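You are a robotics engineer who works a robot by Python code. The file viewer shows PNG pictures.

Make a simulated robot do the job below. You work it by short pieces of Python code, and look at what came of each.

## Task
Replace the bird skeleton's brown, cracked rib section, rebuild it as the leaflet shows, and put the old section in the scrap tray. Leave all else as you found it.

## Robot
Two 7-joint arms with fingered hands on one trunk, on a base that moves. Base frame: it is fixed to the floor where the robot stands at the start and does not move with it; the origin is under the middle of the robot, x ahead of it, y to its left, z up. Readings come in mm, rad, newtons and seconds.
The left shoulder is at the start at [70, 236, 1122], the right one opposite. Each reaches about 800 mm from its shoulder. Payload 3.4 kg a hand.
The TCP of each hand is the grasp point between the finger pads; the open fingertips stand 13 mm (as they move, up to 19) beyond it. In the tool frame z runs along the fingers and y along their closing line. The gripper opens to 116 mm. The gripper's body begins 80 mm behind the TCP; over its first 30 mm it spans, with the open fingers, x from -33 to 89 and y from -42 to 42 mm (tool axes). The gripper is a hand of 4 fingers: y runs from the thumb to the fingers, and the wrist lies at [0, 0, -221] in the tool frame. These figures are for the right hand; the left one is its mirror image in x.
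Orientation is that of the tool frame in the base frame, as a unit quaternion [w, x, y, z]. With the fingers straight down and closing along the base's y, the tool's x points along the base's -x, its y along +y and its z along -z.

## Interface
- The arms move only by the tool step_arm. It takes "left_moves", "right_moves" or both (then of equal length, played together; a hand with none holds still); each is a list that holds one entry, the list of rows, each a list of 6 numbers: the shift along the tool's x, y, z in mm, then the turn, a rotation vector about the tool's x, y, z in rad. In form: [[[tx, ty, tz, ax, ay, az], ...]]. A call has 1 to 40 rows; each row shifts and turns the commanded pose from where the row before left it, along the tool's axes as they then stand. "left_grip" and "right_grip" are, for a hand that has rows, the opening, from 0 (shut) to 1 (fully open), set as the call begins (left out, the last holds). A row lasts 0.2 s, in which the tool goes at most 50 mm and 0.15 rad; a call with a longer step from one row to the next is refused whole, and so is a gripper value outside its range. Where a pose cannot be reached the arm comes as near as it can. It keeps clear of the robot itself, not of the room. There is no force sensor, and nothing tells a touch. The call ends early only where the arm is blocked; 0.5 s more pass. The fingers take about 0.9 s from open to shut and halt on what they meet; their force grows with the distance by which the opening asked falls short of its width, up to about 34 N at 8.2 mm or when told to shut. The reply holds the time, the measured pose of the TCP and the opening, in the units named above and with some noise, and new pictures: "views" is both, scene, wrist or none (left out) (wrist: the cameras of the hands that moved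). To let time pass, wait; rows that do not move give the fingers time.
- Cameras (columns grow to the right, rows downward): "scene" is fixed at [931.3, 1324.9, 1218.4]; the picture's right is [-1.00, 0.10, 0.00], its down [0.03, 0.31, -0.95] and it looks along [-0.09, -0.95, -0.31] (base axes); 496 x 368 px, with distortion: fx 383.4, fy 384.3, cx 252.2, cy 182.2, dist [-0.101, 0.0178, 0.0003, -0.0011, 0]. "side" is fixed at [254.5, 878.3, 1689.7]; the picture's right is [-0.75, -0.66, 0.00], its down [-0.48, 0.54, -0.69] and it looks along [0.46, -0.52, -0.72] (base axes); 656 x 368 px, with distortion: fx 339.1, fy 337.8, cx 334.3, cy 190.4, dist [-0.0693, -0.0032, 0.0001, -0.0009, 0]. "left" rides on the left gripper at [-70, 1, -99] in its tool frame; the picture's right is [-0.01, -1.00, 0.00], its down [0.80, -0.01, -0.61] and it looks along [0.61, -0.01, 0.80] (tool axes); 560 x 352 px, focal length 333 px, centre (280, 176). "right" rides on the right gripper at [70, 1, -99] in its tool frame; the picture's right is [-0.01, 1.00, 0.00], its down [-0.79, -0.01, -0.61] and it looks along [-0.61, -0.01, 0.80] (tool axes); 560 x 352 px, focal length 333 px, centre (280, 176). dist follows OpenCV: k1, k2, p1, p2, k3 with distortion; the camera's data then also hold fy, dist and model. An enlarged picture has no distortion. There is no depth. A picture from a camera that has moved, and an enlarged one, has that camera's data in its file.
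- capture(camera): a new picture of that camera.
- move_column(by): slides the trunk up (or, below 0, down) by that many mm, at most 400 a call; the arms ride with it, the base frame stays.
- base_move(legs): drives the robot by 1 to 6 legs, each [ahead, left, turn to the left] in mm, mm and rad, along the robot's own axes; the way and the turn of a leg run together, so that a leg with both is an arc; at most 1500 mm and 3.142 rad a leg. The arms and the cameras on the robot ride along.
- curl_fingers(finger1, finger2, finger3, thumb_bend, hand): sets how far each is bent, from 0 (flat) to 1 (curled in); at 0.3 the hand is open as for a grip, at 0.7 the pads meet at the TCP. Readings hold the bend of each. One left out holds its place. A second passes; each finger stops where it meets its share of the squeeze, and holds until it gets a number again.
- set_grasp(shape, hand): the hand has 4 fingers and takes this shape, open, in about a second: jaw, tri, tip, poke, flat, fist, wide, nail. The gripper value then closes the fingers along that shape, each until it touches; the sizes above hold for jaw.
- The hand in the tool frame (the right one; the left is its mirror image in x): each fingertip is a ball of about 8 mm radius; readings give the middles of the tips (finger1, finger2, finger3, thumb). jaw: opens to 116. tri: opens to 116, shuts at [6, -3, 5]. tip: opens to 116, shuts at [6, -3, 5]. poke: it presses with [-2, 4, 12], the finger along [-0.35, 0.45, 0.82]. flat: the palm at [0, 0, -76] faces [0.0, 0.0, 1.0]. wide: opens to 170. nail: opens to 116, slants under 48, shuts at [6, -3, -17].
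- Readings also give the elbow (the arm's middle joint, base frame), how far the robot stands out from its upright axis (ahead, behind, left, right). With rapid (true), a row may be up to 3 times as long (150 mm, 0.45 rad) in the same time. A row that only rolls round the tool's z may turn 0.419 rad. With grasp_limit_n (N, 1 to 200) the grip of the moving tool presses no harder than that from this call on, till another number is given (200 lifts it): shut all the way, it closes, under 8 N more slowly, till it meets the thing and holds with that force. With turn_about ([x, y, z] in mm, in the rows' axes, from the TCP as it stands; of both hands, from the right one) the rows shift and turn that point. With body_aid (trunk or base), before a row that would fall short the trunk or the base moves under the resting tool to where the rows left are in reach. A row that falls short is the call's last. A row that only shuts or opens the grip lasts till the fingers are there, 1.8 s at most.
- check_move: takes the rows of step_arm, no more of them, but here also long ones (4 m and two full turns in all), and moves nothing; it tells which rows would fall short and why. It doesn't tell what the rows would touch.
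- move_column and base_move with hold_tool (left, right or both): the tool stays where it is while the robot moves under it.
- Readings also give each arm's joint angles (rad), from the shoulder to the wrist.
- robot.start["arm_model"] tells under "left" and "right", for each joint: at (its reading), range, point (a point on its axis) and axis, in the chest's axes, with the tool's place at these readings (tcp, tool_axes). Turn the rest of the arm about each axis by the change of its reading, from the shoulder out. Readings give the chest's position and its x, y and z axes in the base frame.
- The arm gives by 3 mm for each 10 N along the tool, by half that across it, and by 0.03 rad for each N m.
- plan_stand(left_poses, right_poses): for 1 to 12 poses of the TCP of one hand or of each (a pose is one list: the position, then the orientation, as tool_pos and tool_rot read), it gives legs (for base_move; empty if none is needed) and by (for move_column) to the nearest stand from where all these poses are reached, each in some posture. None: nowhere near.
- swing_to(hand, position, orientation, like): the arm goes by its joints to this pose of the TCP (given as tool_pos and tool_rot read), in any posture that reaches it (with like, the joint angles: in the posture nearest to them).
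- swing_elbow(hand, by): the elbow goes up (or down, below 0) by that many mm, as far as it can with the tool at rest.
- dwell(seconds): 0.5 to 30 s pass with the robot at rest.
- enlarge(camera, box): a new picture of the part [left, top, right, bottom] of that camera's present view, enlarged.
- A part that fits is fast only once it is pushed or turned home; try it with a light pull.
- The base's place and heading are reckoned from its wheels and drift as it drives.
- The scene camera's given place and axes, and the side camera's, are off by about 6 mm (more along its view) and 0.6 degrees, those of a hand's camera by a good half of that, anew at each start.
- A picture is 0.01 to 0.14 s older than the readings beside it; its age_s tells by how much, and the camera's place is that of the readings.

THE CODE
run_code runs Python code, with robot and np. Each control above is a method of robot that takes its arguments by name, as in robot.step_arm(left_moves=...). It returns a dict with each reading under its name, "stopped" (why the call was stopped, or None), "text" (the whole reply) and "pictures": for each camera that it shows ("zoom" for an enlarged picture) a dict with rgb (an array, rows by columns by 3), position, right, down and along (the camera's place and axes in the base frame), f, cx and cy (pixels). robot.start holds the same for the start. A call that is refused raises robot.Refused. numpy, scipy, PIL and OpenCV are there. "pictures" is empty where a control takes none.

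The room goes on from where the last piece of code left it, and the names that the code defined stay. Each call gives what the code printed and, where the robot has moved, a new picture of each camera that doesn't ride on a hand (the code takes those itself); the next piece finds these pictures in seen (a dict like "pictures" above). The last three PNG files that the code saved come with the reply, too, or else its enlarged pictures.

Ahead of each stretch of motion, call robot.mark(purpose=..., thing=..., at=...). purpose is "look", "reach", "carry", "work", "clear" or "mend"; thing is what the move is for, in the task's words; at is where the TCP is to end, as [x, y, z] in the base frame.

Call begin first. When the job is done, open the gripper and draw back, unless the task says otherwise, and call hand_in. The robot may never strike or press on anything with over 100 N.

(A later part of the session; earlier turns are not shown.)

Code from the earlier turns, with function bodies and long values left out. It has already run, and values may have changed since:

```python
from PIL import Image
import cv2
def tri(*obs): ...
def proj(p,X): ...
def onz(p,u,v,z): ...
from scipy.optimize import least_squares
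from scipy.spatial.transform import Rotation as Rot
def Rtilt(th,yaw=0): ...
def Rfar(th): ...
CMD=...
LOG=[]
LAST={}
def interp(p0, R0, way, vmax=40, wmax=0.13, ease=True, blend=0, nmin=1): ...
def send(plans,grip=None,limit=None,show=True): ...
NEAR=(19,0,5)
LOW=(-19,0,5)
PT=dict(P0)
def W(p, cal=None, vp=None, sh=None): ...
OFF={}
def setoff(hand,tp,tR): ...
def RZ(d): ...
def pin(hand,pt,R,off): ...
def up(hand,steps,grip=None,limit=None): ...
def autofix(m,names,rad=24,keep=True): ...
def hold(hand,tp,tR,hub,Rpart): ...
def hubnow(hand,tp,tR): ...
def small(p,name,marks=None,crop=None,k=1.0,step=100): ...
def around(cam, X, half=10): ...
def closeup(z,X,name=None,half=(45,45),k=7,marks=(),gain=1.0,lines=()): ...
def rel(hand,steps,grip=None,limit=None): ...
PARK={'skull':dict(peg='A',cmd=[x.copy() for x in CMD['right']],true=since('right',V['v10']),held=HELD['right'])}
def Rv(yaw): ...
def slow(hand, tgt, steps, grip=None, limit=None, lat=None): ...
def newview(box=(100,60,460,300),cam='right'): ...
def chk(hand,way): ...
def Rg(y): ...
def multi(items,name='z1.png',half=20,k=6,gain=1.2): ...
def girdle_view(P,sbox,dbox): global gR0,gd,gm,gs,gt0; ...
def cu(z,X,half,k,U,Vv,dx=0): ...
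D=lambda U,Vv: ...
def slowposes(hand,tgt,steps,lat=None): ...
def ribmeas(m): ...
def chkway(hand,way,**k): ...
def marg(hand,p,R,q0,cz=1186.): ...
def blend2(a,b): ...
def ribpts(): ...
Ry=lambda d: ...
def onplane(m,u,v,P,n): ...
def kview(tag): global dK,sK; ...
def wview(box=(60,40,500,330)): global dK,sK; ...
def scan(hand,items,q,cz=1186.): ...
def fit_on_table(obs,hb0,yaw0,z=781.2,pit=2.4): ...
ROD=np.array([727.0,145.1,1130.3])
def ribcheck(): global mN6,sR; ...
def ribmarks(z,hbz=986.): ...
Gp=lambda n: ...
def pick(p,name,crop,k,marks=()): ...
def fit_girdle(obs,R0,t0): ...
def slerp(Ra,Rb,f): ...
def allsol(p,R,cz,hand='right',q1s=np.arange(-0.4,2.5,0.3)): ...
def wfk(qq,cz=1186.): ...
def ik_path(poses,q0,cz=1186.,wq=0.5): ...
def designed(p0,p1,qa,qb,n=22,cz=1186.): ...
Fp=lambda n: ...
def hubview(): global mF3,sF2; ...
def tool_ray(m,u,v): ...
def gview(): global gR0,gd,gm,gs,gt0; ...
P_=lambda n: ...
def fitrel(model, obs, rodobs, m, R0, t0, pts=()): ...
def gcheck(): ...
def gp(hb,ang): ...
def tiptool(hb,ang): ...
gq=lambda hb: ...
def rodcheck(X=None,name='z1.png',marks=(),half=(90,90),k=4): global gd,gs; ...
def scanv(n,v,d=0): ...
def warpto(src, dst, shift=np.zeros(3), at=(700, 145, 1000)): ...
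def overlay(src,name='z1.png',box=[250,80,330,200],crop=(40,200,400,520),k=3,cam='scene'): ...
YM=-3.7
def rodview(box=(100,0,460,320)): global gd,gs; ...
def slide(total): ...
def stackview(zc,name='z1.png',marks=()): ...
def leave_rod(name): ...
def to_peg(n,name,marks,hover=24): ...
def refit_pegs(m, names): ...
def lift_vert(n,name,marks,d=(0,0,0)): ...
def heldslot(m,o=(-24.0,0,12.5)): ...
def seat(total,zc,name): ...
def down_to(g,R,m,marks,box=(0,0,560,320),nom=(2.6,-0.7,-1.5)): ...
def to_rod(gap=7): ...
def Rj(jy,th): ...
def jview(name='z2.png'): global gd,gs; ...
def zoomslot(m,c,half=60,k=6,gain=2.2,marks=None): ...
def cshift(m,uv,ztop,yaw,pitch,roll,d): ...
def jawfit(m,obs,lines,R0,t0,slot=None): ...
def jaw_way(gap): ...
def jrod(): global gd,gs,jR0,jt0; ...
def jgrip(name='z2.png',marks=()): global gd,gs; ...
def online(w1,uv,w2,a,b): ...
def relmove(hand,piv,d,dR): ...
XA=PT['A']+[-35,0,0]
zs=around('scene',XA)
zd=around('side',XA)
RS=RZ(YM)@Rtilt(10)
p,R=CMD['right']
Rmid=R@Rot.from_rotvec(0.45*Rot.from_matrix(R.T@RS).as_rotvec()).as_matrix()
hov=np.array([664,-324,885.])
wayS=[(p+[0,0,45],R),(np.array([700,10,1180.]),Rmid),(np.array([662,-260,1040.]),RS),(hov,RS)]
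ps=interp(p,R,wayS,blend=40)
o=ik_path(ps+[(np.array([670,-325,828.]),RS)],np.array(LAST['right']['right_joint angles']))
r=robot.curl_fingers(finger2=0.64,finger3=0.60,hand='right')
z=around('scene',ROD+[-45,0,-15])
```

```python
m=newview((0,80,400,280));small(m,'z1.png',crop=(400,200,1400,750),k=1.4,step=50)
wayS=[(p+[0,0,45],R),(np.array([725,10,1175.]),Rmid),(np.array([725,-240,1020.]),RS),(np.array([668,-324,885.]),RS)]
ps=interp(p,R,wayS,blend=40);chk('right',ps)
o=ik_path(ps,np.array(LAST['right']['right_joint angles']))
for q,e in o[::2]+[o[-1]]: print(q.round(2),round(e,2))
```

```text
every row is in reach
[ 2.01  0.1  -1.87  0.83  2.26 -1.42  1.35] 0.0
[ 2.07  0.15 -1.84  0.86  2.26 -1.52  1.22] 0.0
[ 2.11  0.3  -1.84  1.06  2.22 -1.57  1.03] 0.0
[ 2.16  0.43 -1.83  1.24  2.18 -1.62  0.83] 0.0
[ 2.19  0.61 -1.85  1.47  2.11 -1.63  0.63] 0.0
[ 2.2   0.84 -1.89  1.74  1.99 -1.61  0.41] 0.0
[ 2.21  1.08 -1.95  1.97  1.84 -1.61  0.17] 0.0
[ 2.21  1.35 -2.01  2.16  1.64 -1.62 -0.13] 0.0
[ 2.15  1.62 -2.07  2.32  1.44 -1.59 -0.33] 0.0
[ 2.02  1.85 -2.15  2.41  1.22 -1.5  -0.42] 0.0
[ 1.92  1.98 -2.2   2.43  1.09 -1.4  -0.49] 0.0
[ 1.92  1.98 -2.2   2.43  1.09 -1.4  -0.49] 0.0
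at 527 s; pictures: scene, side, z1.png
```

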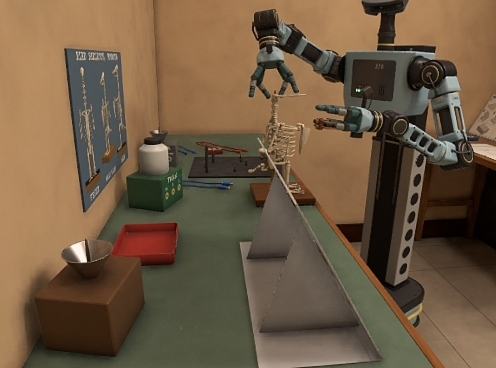

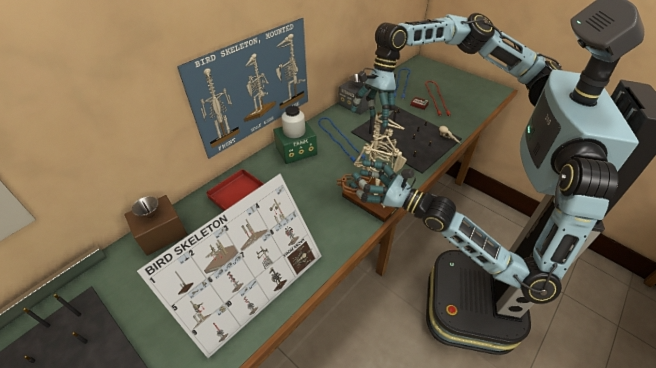

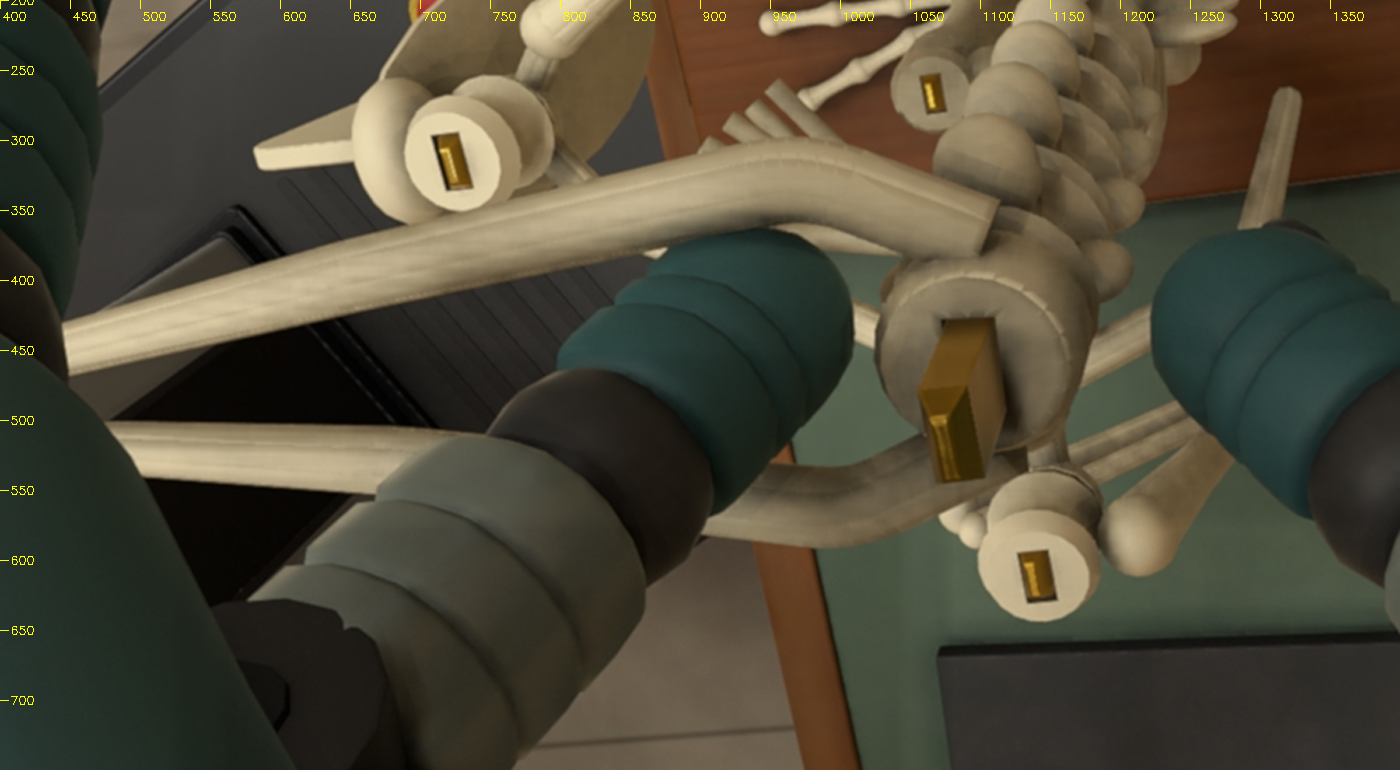

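```python
r=rel('right',[[0,0,2],[0,0,3],[0,0,4],[0,0,3]])
z=around('scene',ROD+[-45,0,-15]);closeup(z,ROD+[-45,0,-15],'z1.png',half=(135,55),k=6,gain=1.2,marks=[ROD,ROD+[0,0,-14.1],PT['jawtip']]);
```

```text
right t 528.2 n 4 stop None pos [ 733.3  162.3 1132.7] dpos [ 0.2  0.7 -1.5] drot(deg) [ 0.09 -0.9  -0.73] gap 117.5 q [ 2.02  0.13 -1.87  0.91  2.24 -1.38  1.39] chest z 1187.0
at 528 s; pictures: scene, side, z1.png
```

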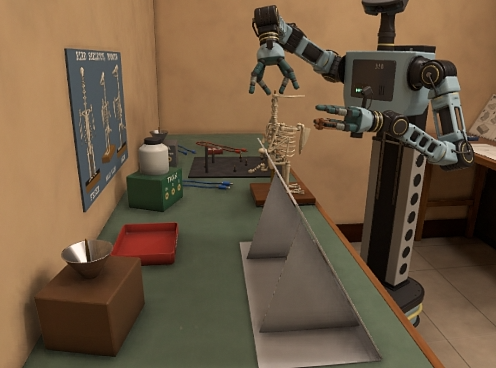

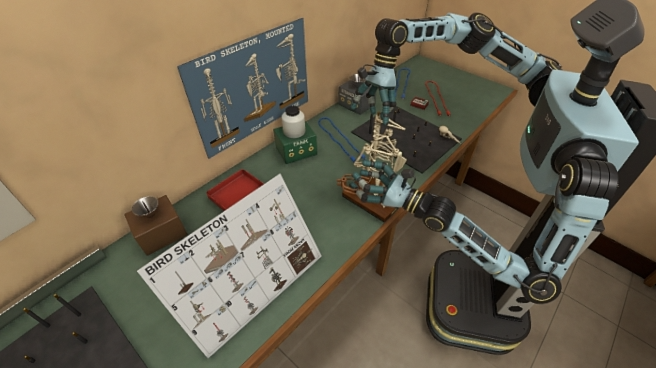

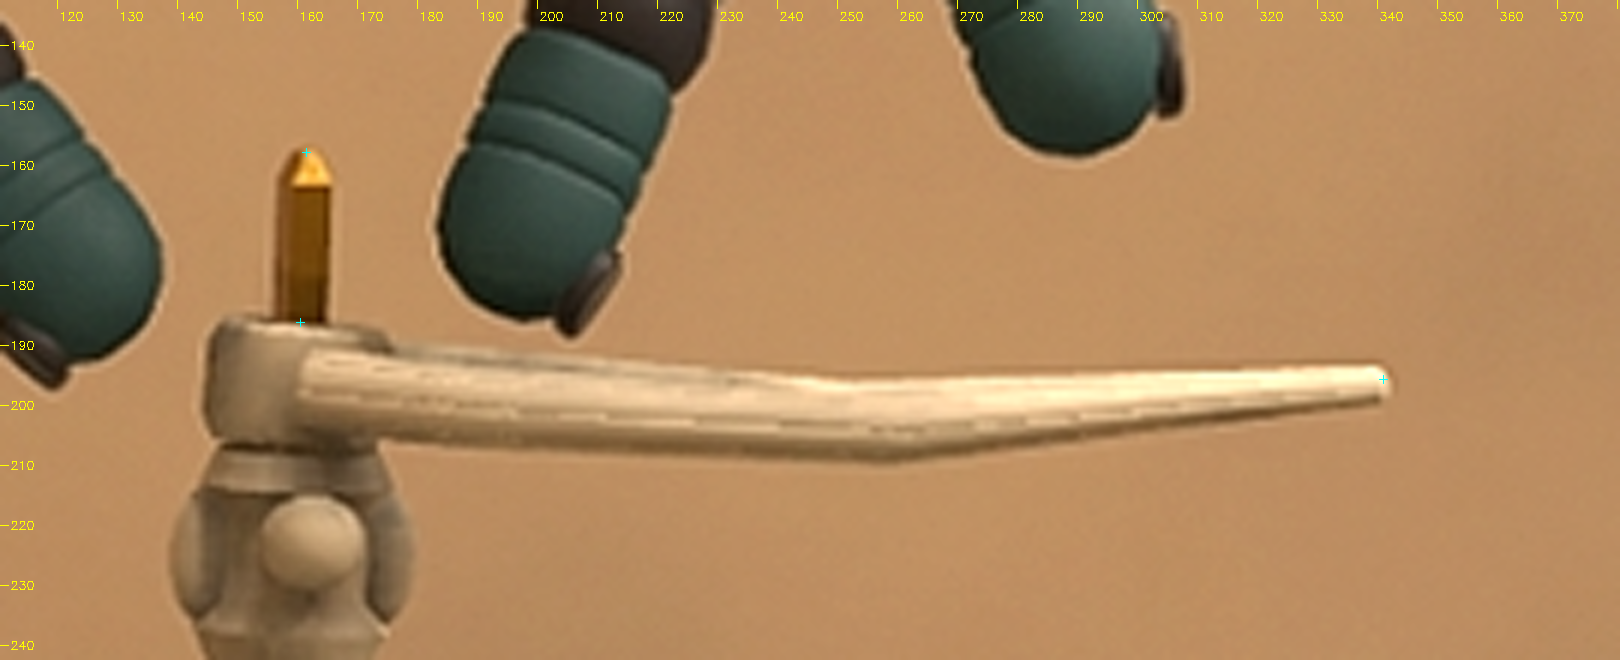

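```python
p,R=CMD['right']
wayS=[(p+[0,0,36],R),(np.array([725,10,1175.]),Rmid),(np.array([725,-240,1020.]),RS),(np.array([668,-324,880.]),RS)]
ps=[(p+[0,0,8],R),(p+[0,0,22],R)]+interp(p+[0,0,22],R,wayS,blend=30)
chk('right',ps)
robot.mark(purpose='reach',thing='skull',at=[671,-325,828])
r=send({'right':ps},{'right':0.55},limit=14)
print(r['right_bend'],r['right_fingertips'])
m=newview((0,0,560,352));w=W(m)
small(m,'z1.png',marks=[proj(w,PT[n]) for n in 'ACDEKHGI'],k=0.75)
```

```text
every row is in reach
right t 534.2 n 22 stop None pos [ 669.8 -322.6  880.5] dpos [1.8 1.4 0.5] drot(deg) [ 0.14 -0.46 -0.66] gap 64.0 q [ 1.86  1.97 -2.17  2.44  1.08 -1.36 -0.46] chest z 1185.9
[0.48, 0.48, 0.48, 0.47] [[19.4, 39.8, 5.5], [-19.5, 40.2, 4.4], [-19.3, -40.4, 4.5], [18.7, -39.8, 4.9]]
at 534 s; pictures: scene, side, z1.png
```

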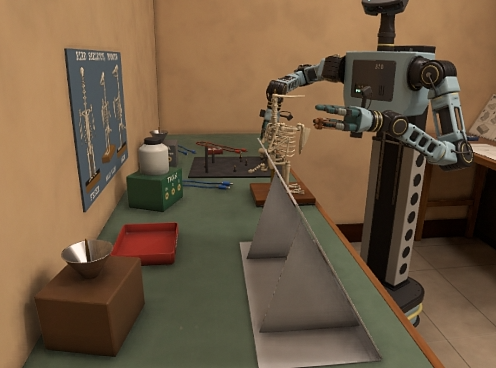

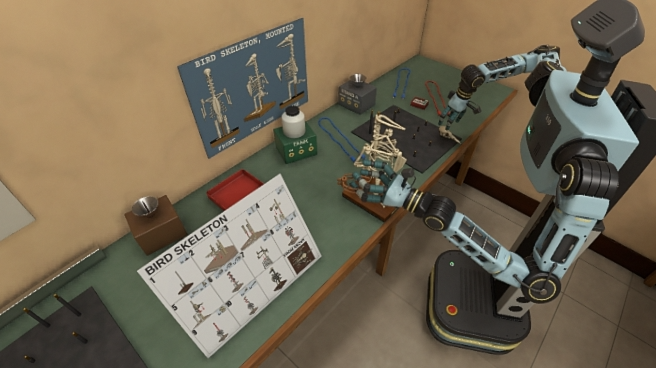

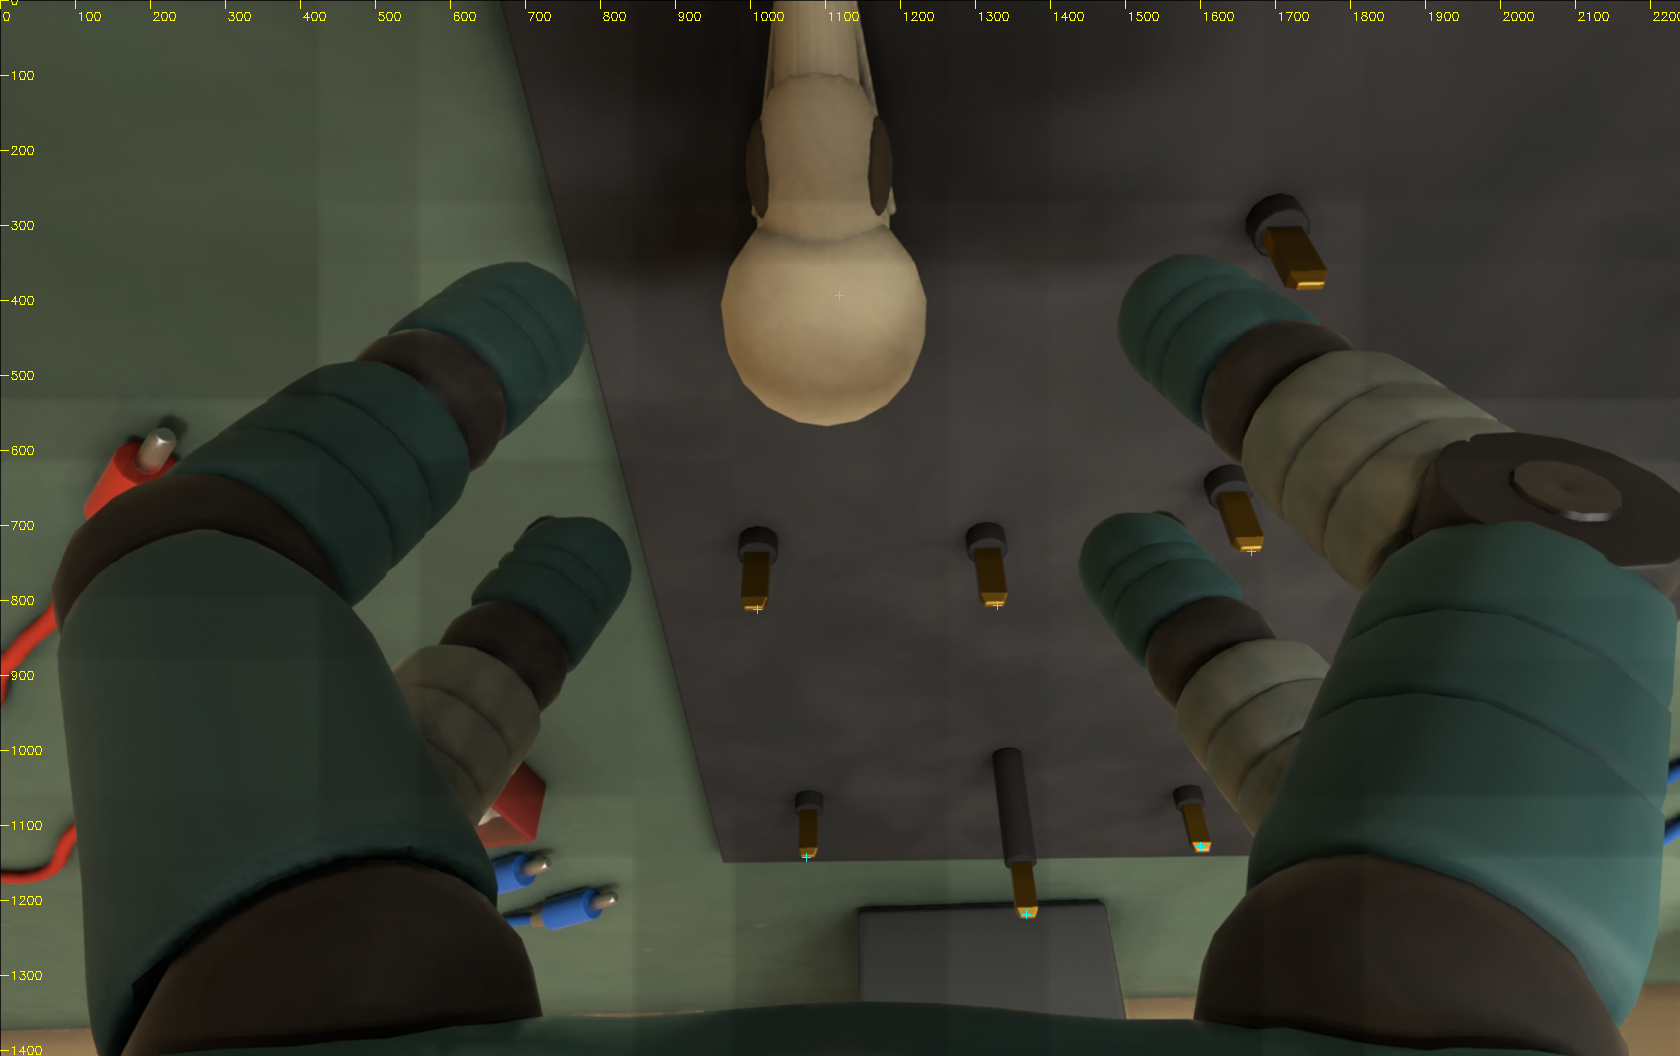

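```python
tp,tR=autofix(m,list('CDEHGI'),rad=16,keep=True);w=W(m);mH=m
def edgepts(p,c,ang,r0,r1,sm=1.0):
    g=cv2.GaussianBlur(p['rgb'].astype(np.float32),(0,0),sm);out=[]
    from scipy.ndimage import map_coordinates
    for a in np.radians(ang):
        rr=np.arange(r0,r1,0.25);u=c[0]+rr*np.cos(a);v=c[1]+rr*np.sin(a)
        I=np.stack([map_coordinates(g[...,k],[v,u],order=1) for k in range(3)],1)
        d=np.linalg.norm(np.gradient(I,axis=0),axis=1);i=d.argmax();out.append((u[i],v[i]))
    return np.array(out)
def ellres(p,pts,c,ax,R):
    w=W(p);out=[]
    for u,v in pts:
        d=w['along']+w['right']*(u-w['cx'])/w['f']+w['down']*(v-w['cy'])/w['f']
        o=(R.T@(w['position']-c))/ax;e=(R.T@d)/ax;e/=np.linalg.norm(e)
        out.append((np.linalg.norm(o-(o@e)*e)-1)*np.mean(ax))
    return np.array(out)
eh=edgepts(m,(1098,425),np.arange(-40,221,10),110,175,1.5)
es=edgepts(zs,(203,167),np.r_[np.arange(130,271,10),310,320],14,31,0.6)
ed=edgepts(zd,(283,158),np.r_[np.arange(165,356,10)],17,33,0.6)
Rk=RZ(YM)@Ry(-2)
f=lambda x:np.r_[ellres(m,eh,x[:3],x[3:],Rk)/0.15,ellres(zs,es,x[:3],x[3:],Rk)/0.4,ellres(zd,ed,x[:3],x[3:],Rk)/0.4]
s=least_squares(f,[685,-326,825,20,18,15],loss='soft_l1');print(s.x.round(2),s.fun.round(1))
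CR=s.x.copy()
a=small(m,None,marks=eh,crop=(900,0,1300,620),k=1.0,step=50)
b=small(zs,None,marks=es,crop=(165,135,245,238),k=6,step=10)
c=small(zd,None,marks=ed,crop=(245,125,325,228),k=6,step=10)
Image.fromarray(np.hstack([a[:618],b[:618],c[:618]])).save('z1.png')
print(onz(w,1086.5,0,815),onz(w,1091,220,822))
# hub from fixed cameras
print(tri([(zs,197.3,212),(zd,267.5,194)]) if False else '')
```

```text
[('C', 1005.0, 809.3), ('D', 1325.7, 803.4), ('E', 1668.3, 729.7), ('H', 1370.0, 1215.6), ('G', 1078.4, 1136.9), ('I', 1601.6, 1127.1)]
view v184 dev [0.75 0.57 0.26] [-0.02 -0.02 -0.16] res px [ 2.4 -0.4  1.9 -0.2 -0.3  0.8 -1.8 -0.1 -2.9  3.1 -0.1 -2. ] 
   true-cmd [2.2  1.45 0.54] [ 0.1  -0.5  -0.76]
[ 701.89 -379.84  846.46   30.46  -10.6   -19.87] [-0. -0. -0. -0. -0. -0. -0. -0. -0. -0. -0. -0. -0. -0. -0. -0. -0. -0. -0. -0. -0. -0. -0. -0. -0. -0. -0. -0. -0. -0. -0. -0. -0. -0. -0. -0. -0. -0. -0.
 -0. -0. -0. -0. -0. -0. -0. -0. -0. -0. -0. -0. -0. -0. -0. -0. -0. -0. -0. -0. -0. -0. -0. -0. -0.]
[ 636.55 -324.67  815.  ] [ 658.44 -326.42  822.  ]

at 534 s; pictures: z1.png
```

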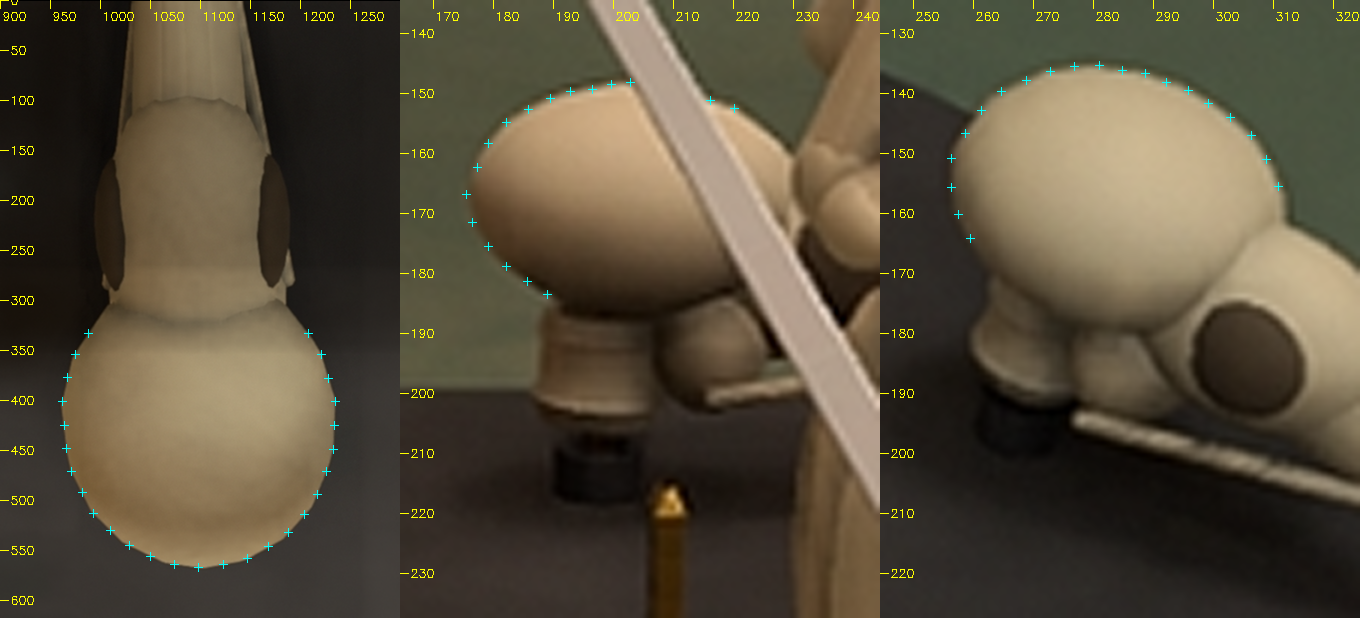

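```python
def ellres(p,pts,c,ax,R):
    w=W(p);pts=np.array(pts,float)
    d=w['along'][None]+w['right'][None]*((pts[:,0]-w['cx'])/w['f'])[:,None]+w['down'][None]*((pts[:,1]-w['cy'])/w['f'])[:,None]
    o=(R.T@(w['position']-c))/ax;e=(d@R)/ax;e/=np.linalg.norm(e,axis=1)[:,None]
    return (np.linalg.norm(o[None]-(e@o)[:,None]*e,axis=1)-1)*17
s=least_squares(f,[685,-326,825,20,18,15],loss='soft_l1',bounds=([600,-400,780,10,10,10],[800,-250,880,30,30,30]));print(s.x.round(2),s.fun.round(1))
CR=s.x.copy()
print('peg boss',tri((zs,197.0,208.3),(zd,267.5,190.5)),'hub bottom',tri((zs,196.8,201.5),(zd,269,183.5)))
print('beak',onz(W(zd),385.3,241.2,803), onz(W(zd),385.3,241.2,805))
print('tool',tp.round(1))
```

```text
[ 685.53 -328.2   825.69   20.76   17.83   13.83] [ 0.1  0.9 -0.4  1.1 -0.9  0.3 -0.8 -0.4  0.1  0.4 -0.5  0.3 -0.4  0.4 -0.2 -0.7  0.3  0.   1.4 -0.4  0.8 -0.6 -0.7  1.4  0.2  1.  -0.5 -0.2 -1.  -0.6 -0.7
  0.2  0.9 -0.5  0.3  0.9  0.7  1.   1.3  0.3  1.3  1.6 -0.3  0.6 -0.1  0.1  0.6  0.9 -0.3 -0.4  0.1 -0.5 -0.2  0.2  0.3 -1.1 -0.5 -1.5 -1.1 -1.6 -1.3 -0.9
 -1.5 -1.5]
peg boss (array([ 712.5, -369.9,  774.1]), array([8.2, 8.2])) hub bottom (array([ 712.9, -370.8,  779.5]), array([7.7, 7.7]))
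beak [ 593.13 -316.83  803.  ] [ 592.39 -314.13  805.  ]
tool [ 670.2 -322.5  880.5]
at 534 s; pictures: none, as the robot has not moved
```

```python
HUBA=np.array([690.3,-328.5,797.5]);YK=-4.1
g=HUBA+RZ(YK)@[0.5,0,26.8];RS=RZ(YK)@Rtilt(9)
setoff('right',tp,tR);OFF['right']=(np.array([2.2,0.5,-0.8]),OFF['right'][1])
r=slow('right',pin('right',g,RS,LOW),[6,14,16,10,5,2],lat=[2,3,2,1,0,0])
m=newview((0,0,560,352));tp,tR=autofix(m,list('CDEHGI'),rad=16,keep=True);w=W(m)
print('left to go',(g-(tp+tR@LOW)).round(2),Rot.from_matrix(tR@RS.T).as_rotvec()*57.3)
small(m,'z1.png',marks=[proj(w,PT[n]) for n in 'CDEKHGI']+[proj(w,CR[:3]),proj(w,tp+tR@LOW),proj(w,tp+tR@NEAR)],k=0.6)
zd2=around('side',XA);closeup(zd2,XA,'z2.png',half=(110,75),k=5,gain=1.3,marks=[g]);
```

```text
right t 536.0 n 6 stop None pos [ 669.8 -327.1  824.2] dpos [ 0.7  0.5 -2.9] drot(deg) [-0.06 -0.68 -0.47] gap 64.0 q [ 1.55  1.82 -2.11  2.33  1.   -1.11 -0.36] chest z 1186.0
[('C', 1011.7, 1088.7), ('D', 1389.5, 1084.1)]
view v185 dev [0.95 0.29 1.4 ] [ 0.03 -0.03 -0.01] res px [ 0.6 -0.7 -0.4  1.7] 
   true-cmd [ 0.73  0.22 -1.72] [-0.06 -0.68 -0.49]
left to go [1.46 0.2  0.86] [-0.16 -0.18  0.26]
at 536 s; pictures: scene, side, z1.png, z2.png
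```

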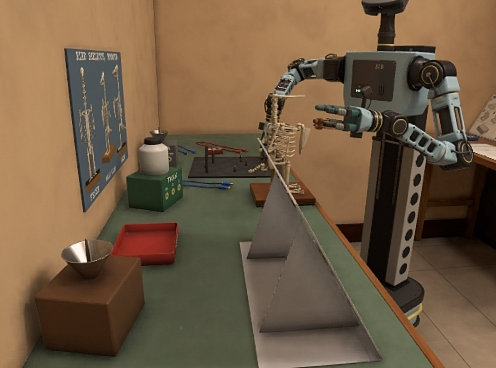

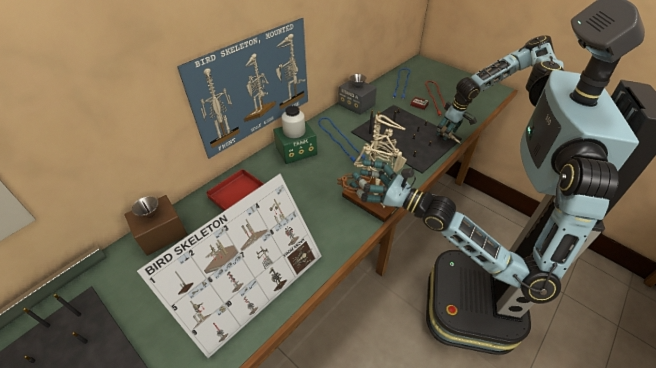

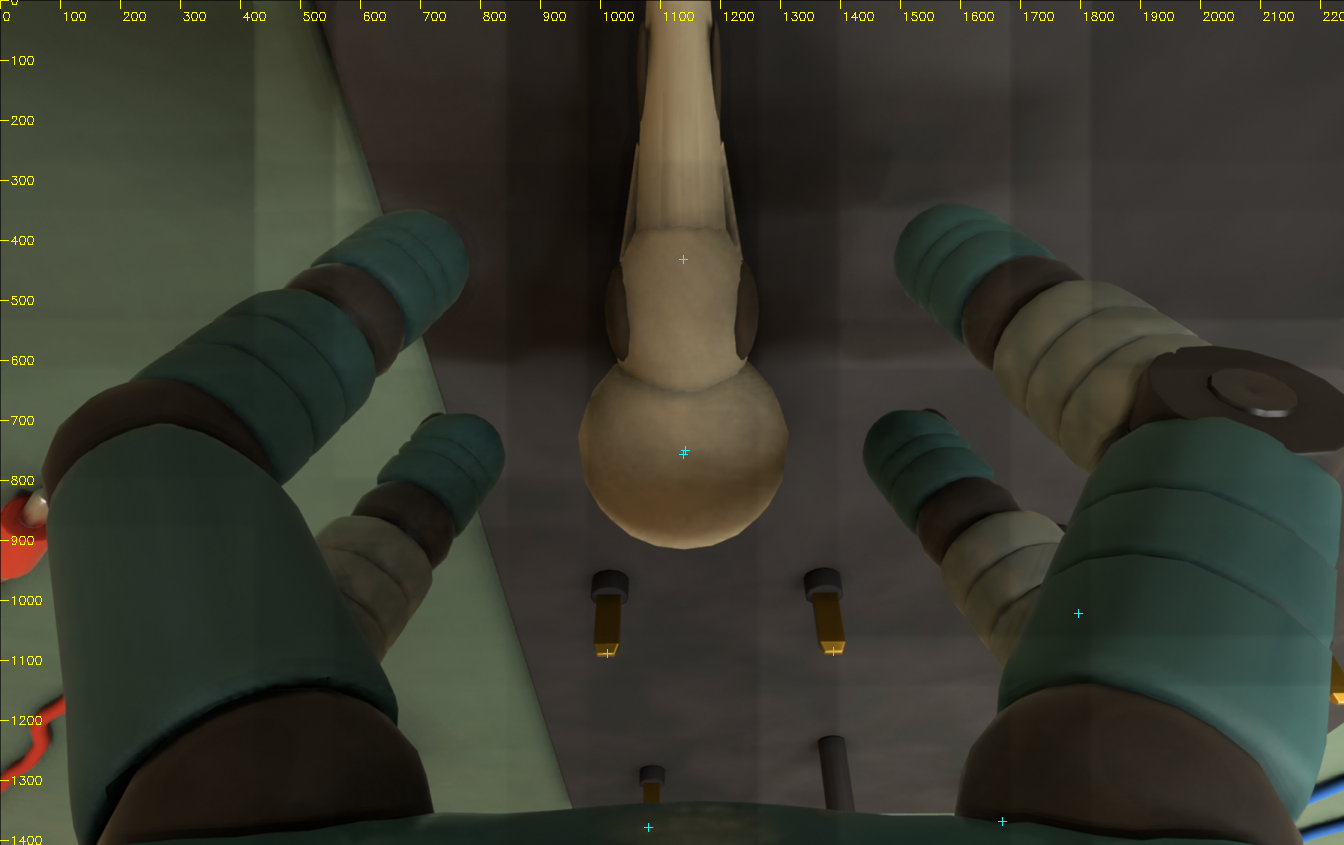

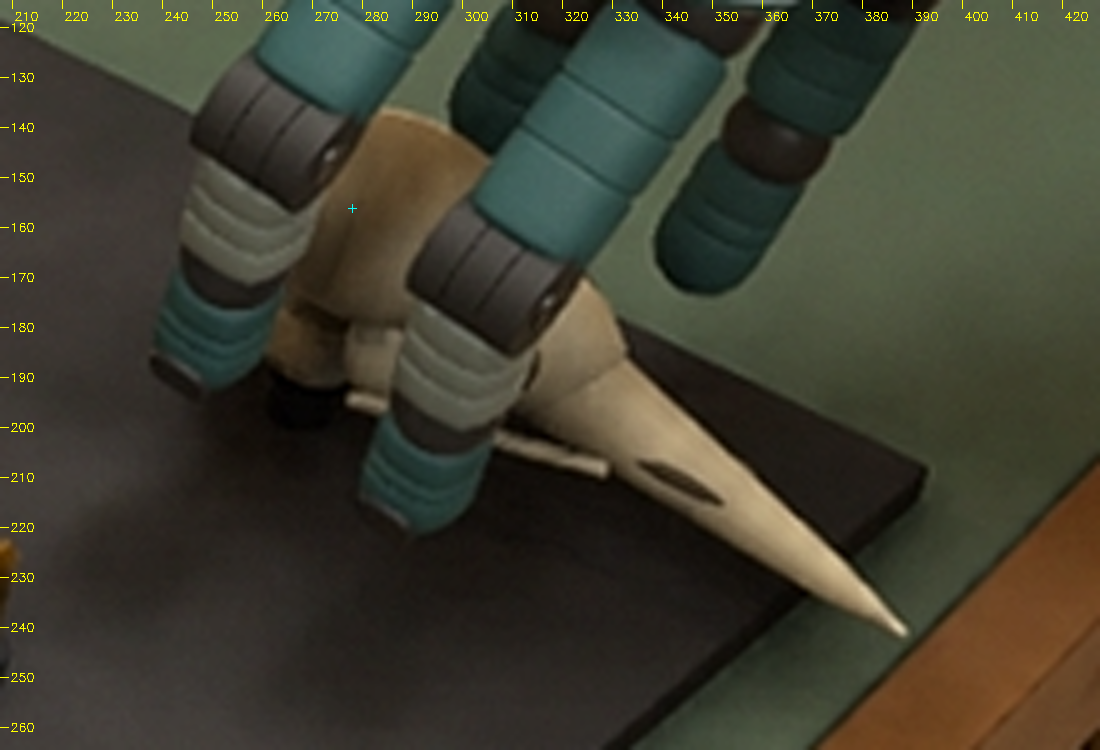

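```python
for rr,c in LOG[:14]:
    if 'right_fingertips' in rr: print(rr['t'],rr['right_tool_pos'],rr['right_finger_gap'],rr['right_fingertips'])
r=rel('right',[[0.7,0,0.5],[0.5,0,0.3],[0,0,0],[0,0,0],[0,0,0]],grip=0.0,limit=14)
print(r['right_bend'],r['right_fingertips'])
m=newview((100,0,460,320));tp,tR=autofix(m,list('CD'),rad=16,keep=True);w=W(m)
small(m,'z1.png',marks=[proj(w,PT[n]) for n in 'CD']+[proj(w,CR[:3]),proj(w,tp+tR@LOW),proj(w,tp+tR@NEAR)],k=0.75)
zd2=around('side',XA);zs2=around('scene',XA)
Image.fromarray(np.vstack([closeup(z,XA,None,half=(110,55),k=6,gain=1.4,marks=[HUBA,CR[:3]]) for z in(zs2,zd2)])).save('z2.png')
```

```text
9.8 [726.4, 98.1, 1223.5] 93.2 [[20.4, 53.2, 4.8], [-18.8, 54.1, 5.4], [-19.1, -53.8, 4.9], [19.3, -53.9, 4.8]]
12.3 [702.4, 138.8, 1208.2] 63.6 [[18.3, 40.6, 5.1], [-18.3, 39.5, 4.8], [-18.8, -40.0, 5.0], [19.2, -38.8, 4.8]]
13.5 [708.8, 139.4, 1146.2] 63.6 [[18.3, 40.6, 5.1], [-18.3, 39.5, 4.8], [-18.8, -40.0, 5.0], [19.2, -38.8, 4.8]]
15.3 [709.0, 138.8, 1147.8] 26.3 [[19.2, 24.7, 4.9], [-18.2, 15.7, 4.8], [-19.3, -16.0, 4.7], [18.4, -25.6, 4.8]]
16.4 [708.7, 141.9, 1154.9] 25.3 [[18.8, 21.9, 4.9], [-19.5, 14.5, 3.9], [-19.6, -13.6, 3.5], [19.2, -21.7, 4.2]]
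17.4 [708.1, 143.6, 1171.7] 25.7 [[18.8, 21.9, 4.9], [-19.5, 14.5, 3.9], [-19.6, -13.6, 3.5], [19.2, -21.7, 4.2]]
21.6 [675.5, -287.8, 907.5] 25.7 [[18.9, 21.7, 3.9], [-19.5, 14.5, 3.9], [-19.6, -13.6, 3.5], [19.2, -21.7, 4.2]]
23.1 [674.3, -328.4, 850.9] 25.7 [[18.9, 21.7, 3.9], [-19.5, 14.5, 3.9], [-19.1, -13.7, 4.8], [19.2, -21.7, 4.2]]
24.0 [673.5, -327.1, 844.8] 25.7 [[18.9, 21.7, 3.9], [-19.5, 14.5, 3.9], [-19.1, -13.7, 4.8], [19.2, -21.7, 4.2]]
24.6 [672.3, -327.6, 841.5] 25.7 [[18.9, 21.7, 3.9], [-19.5, 14.5, 3.9], [-19.1, -13.7, 4.8], [19.2, -21.7, 4.2]]
25.8 [671.7, -328.4, 828.2] 25.5 [[18.9, 21.7, 3.9], [-19.5, 14.5, 3.9], [-19.1, -13.7, 4.8], [18.9, -23.0, 3.1]]
26.4 [671.5, -327.5, 829.0] 26.0 [[18.9, 21.7, 3.9], [-19.5, 14.5, 3.9], [-19.1, -13.7, 4.8], [18.9, -23.0, 3.1]]
27.9 [670.2, -328.4, 828.8] 57.7 [[18.8, 37.3, 4.0], [-19.3, 36.8, 4.8], [-19.4, -36.9, 4.2], [19.0, -36.5, 4.6]]
33.1 [699.7, 142.1, 1141.3] 57.7 [[18.8, 37.3, 4.0], [-19.3, 36.8, 4.8], [-19.2, -38.3, 3.7], [19.0, -36.5, 4.6]]
right t 538.7 n 5 stop None pos [ 670.4 -325.9  826.4] dpos [ 0.1  1.7 -1.5] drot(deg) [ 0.05 -0.68 -0.46] gap 19.7 q [ 1.55  1.82 -2.1   2.33  1.01 -1.12 -0.36] chest z 1186.0
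[0.65, 0.6, 0.61, 0.65] [[18.4, 15.1, 4.9], [-19.0, 23.2, 4.2], [-19.2, -20.7, 4.6], [19.5, -14.6, 4.2]]
[('C', 607.5, 1074.5), ('D', 983.1, 1070.1)]
view v186 dev [0.86 0.42 1.37] [ 0.02 -0.03  0.  ] res px [ 0.5 -0.3 -0.3  1.1] 
   true-cmd [ 0.17  0.97 -0.27] [ 0.07 -0.67 -0.51]
at 539 s; pictures: scene, side, z1.png, z2.png
```

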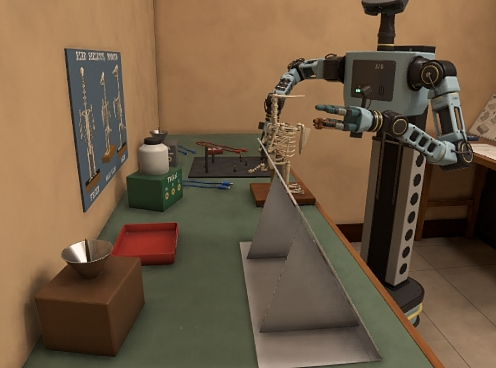

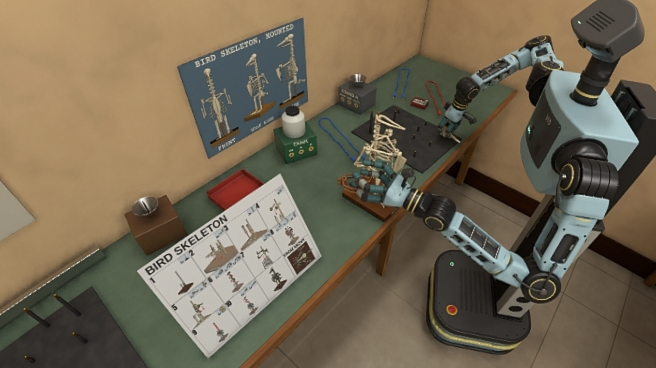

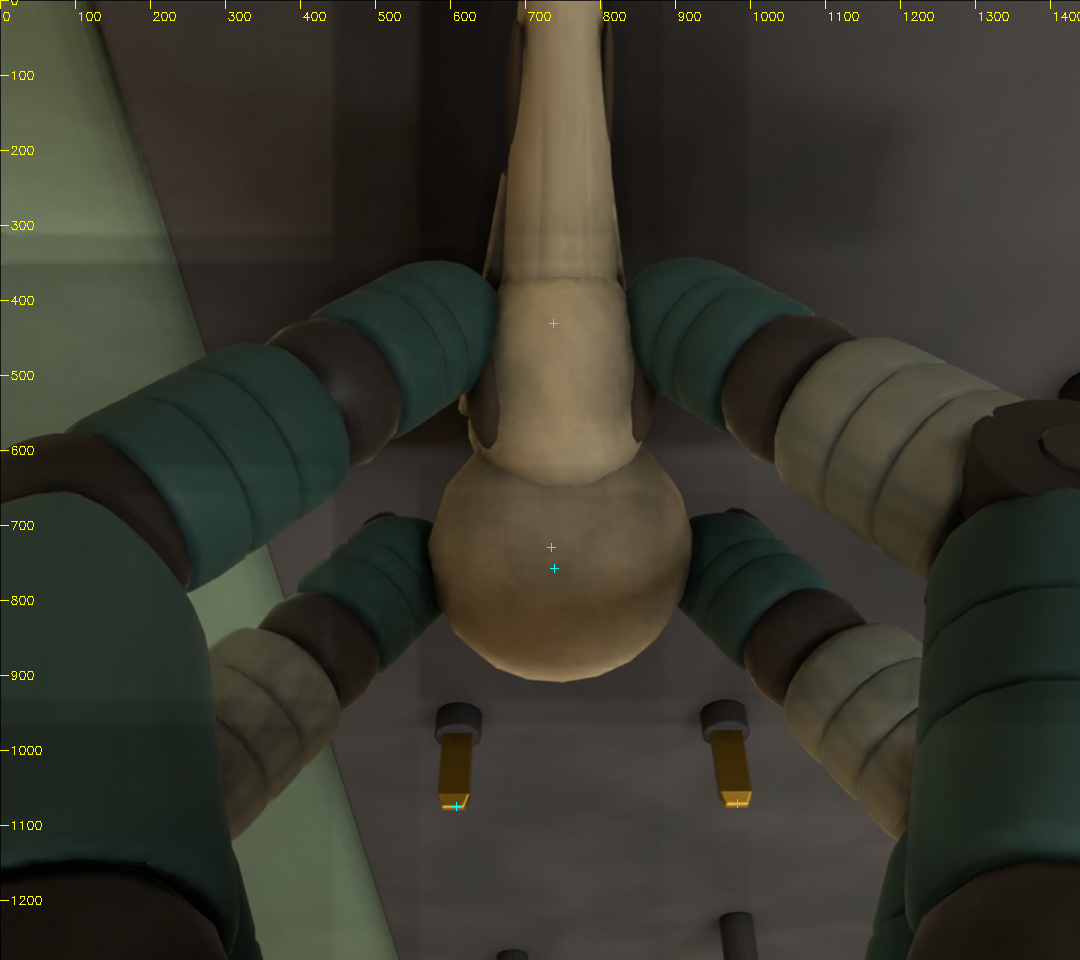

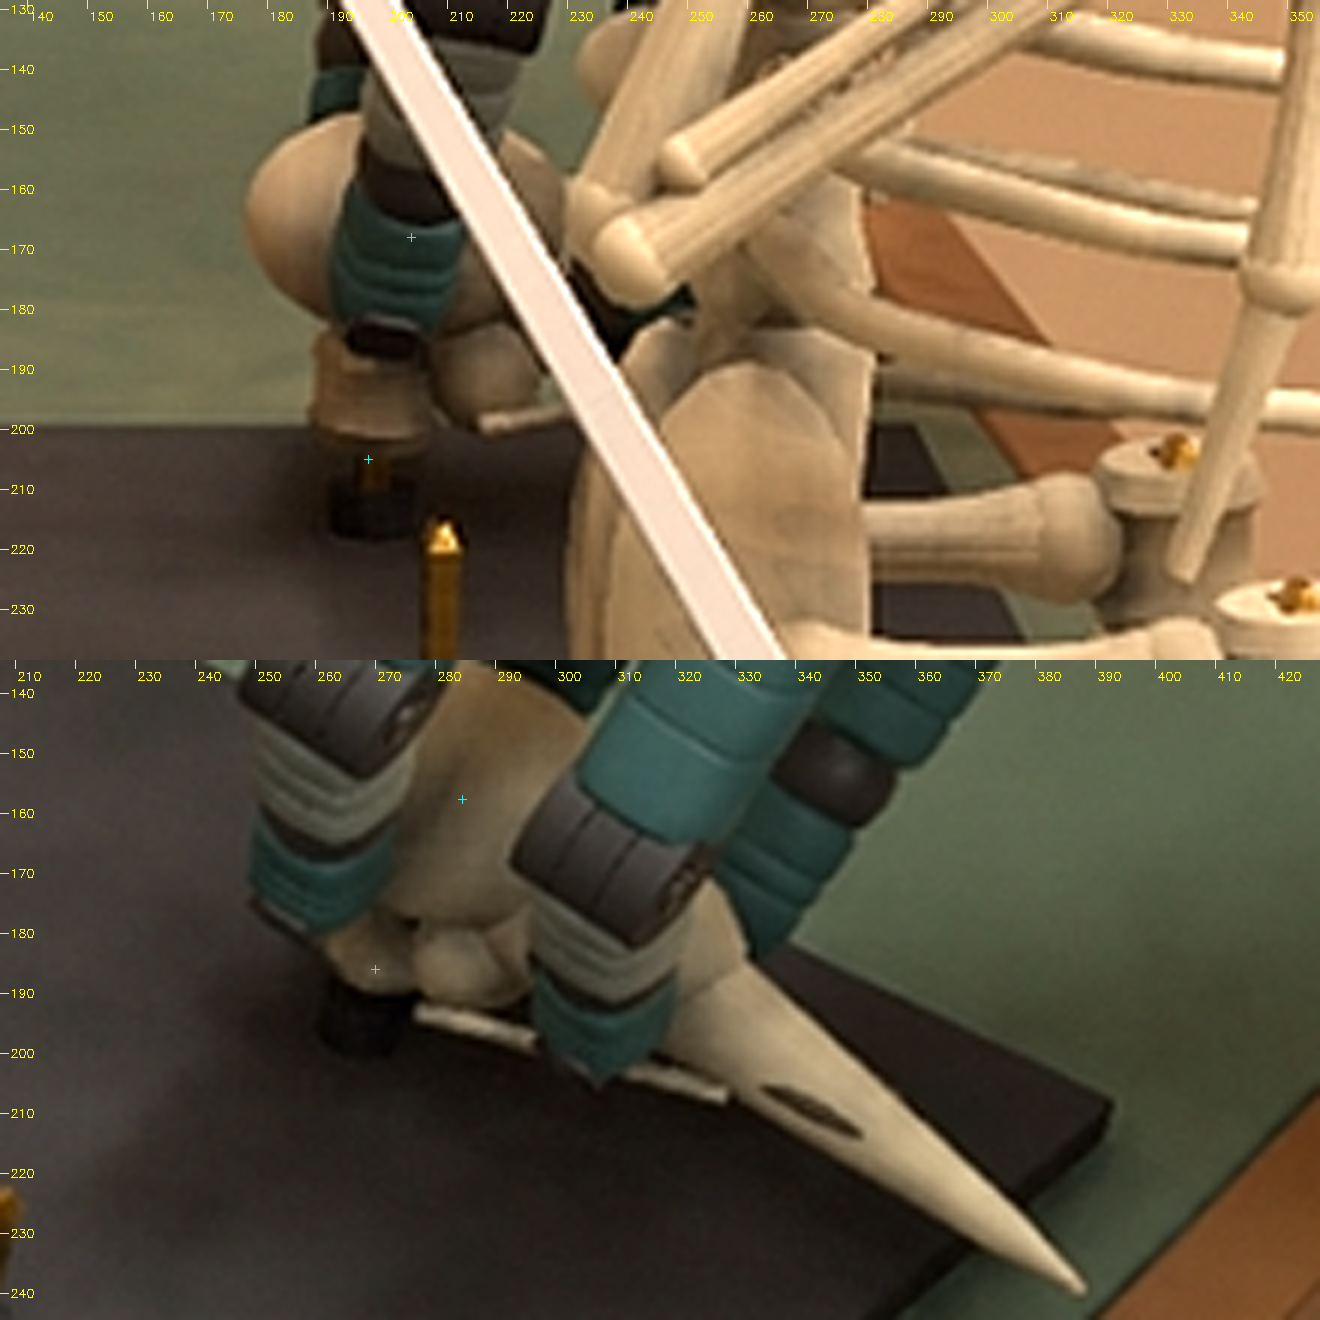

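```python
Rx=lambda a:Rot.from_euler('x',a,degrees=True).as_matrix()
hold('right',tp,tR,HUBA+[0,0.2,1.7],RZ(YK)@Ry(-2)@Rx(-1.8));mG=m
robot.mark(purpose='carry',thing='skull',at=[707,145,1146])
r=up('right',[2,4,6,8,6])
m=newview((100,0,460,320));tp,tR=autofix(m,list('CD'),rad=16,keep=True);w=W(m)
print(r['right_fingertips'],hubnow('right',tp,tR))
Image.fromarray(blend2(mG['rgb'],m['rgb'])).resize((1080,960)).save('z1.png') if False else small(m,'z1.png',k=0.75)
hb=hubnow('right',tp,tR)[0]
zd2=around('side',XA+[0,0,15]);zs2=around('scene',XA+[0,0,15])
Image.fromarray(np.vstack([closeup(z,XA+[0,0,15],None,half=(110,55),k=6,gain=1.4,marks=[hb,PT['A']]) for z in(zs2,zd2)])).save('z2.png')
```

```text
right t 540.3 n 5 stop None pos [ 670.5 -328.   851.8] dpos [ 0.2 -0.4 -2.1] drot(deg) [-0.06 -0.68 -0.47] gap 19.3 q [ 1.56  1.88 -2.02  2.38  1.07 -1.19 -0.41] chest z 1186.0
[('C', 623.6, 950.6), ('D', 974.7, 946.3)]
view v187 dev [0.59 0.32 0.02] [ 0.02 -0.01 -0.  ] res px [ 1.3 -0.8 -1.   1.1] 
   true-cmd [ 0.13 -0.74 -2.39] [-0.01 -0.69 -0.48]
[[18.4, 15.1, 4.9], [-19.0, 23.2, 4.2], [-19.2, -20.7, 4.6], [18.4, -12.7, 4.0]] (array([ 690.27, -330.04,  823.09]), array([-1.95, -1.96, -4.09]))
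at 540 s; pictures: scene, side, z1.png, z2.png
```

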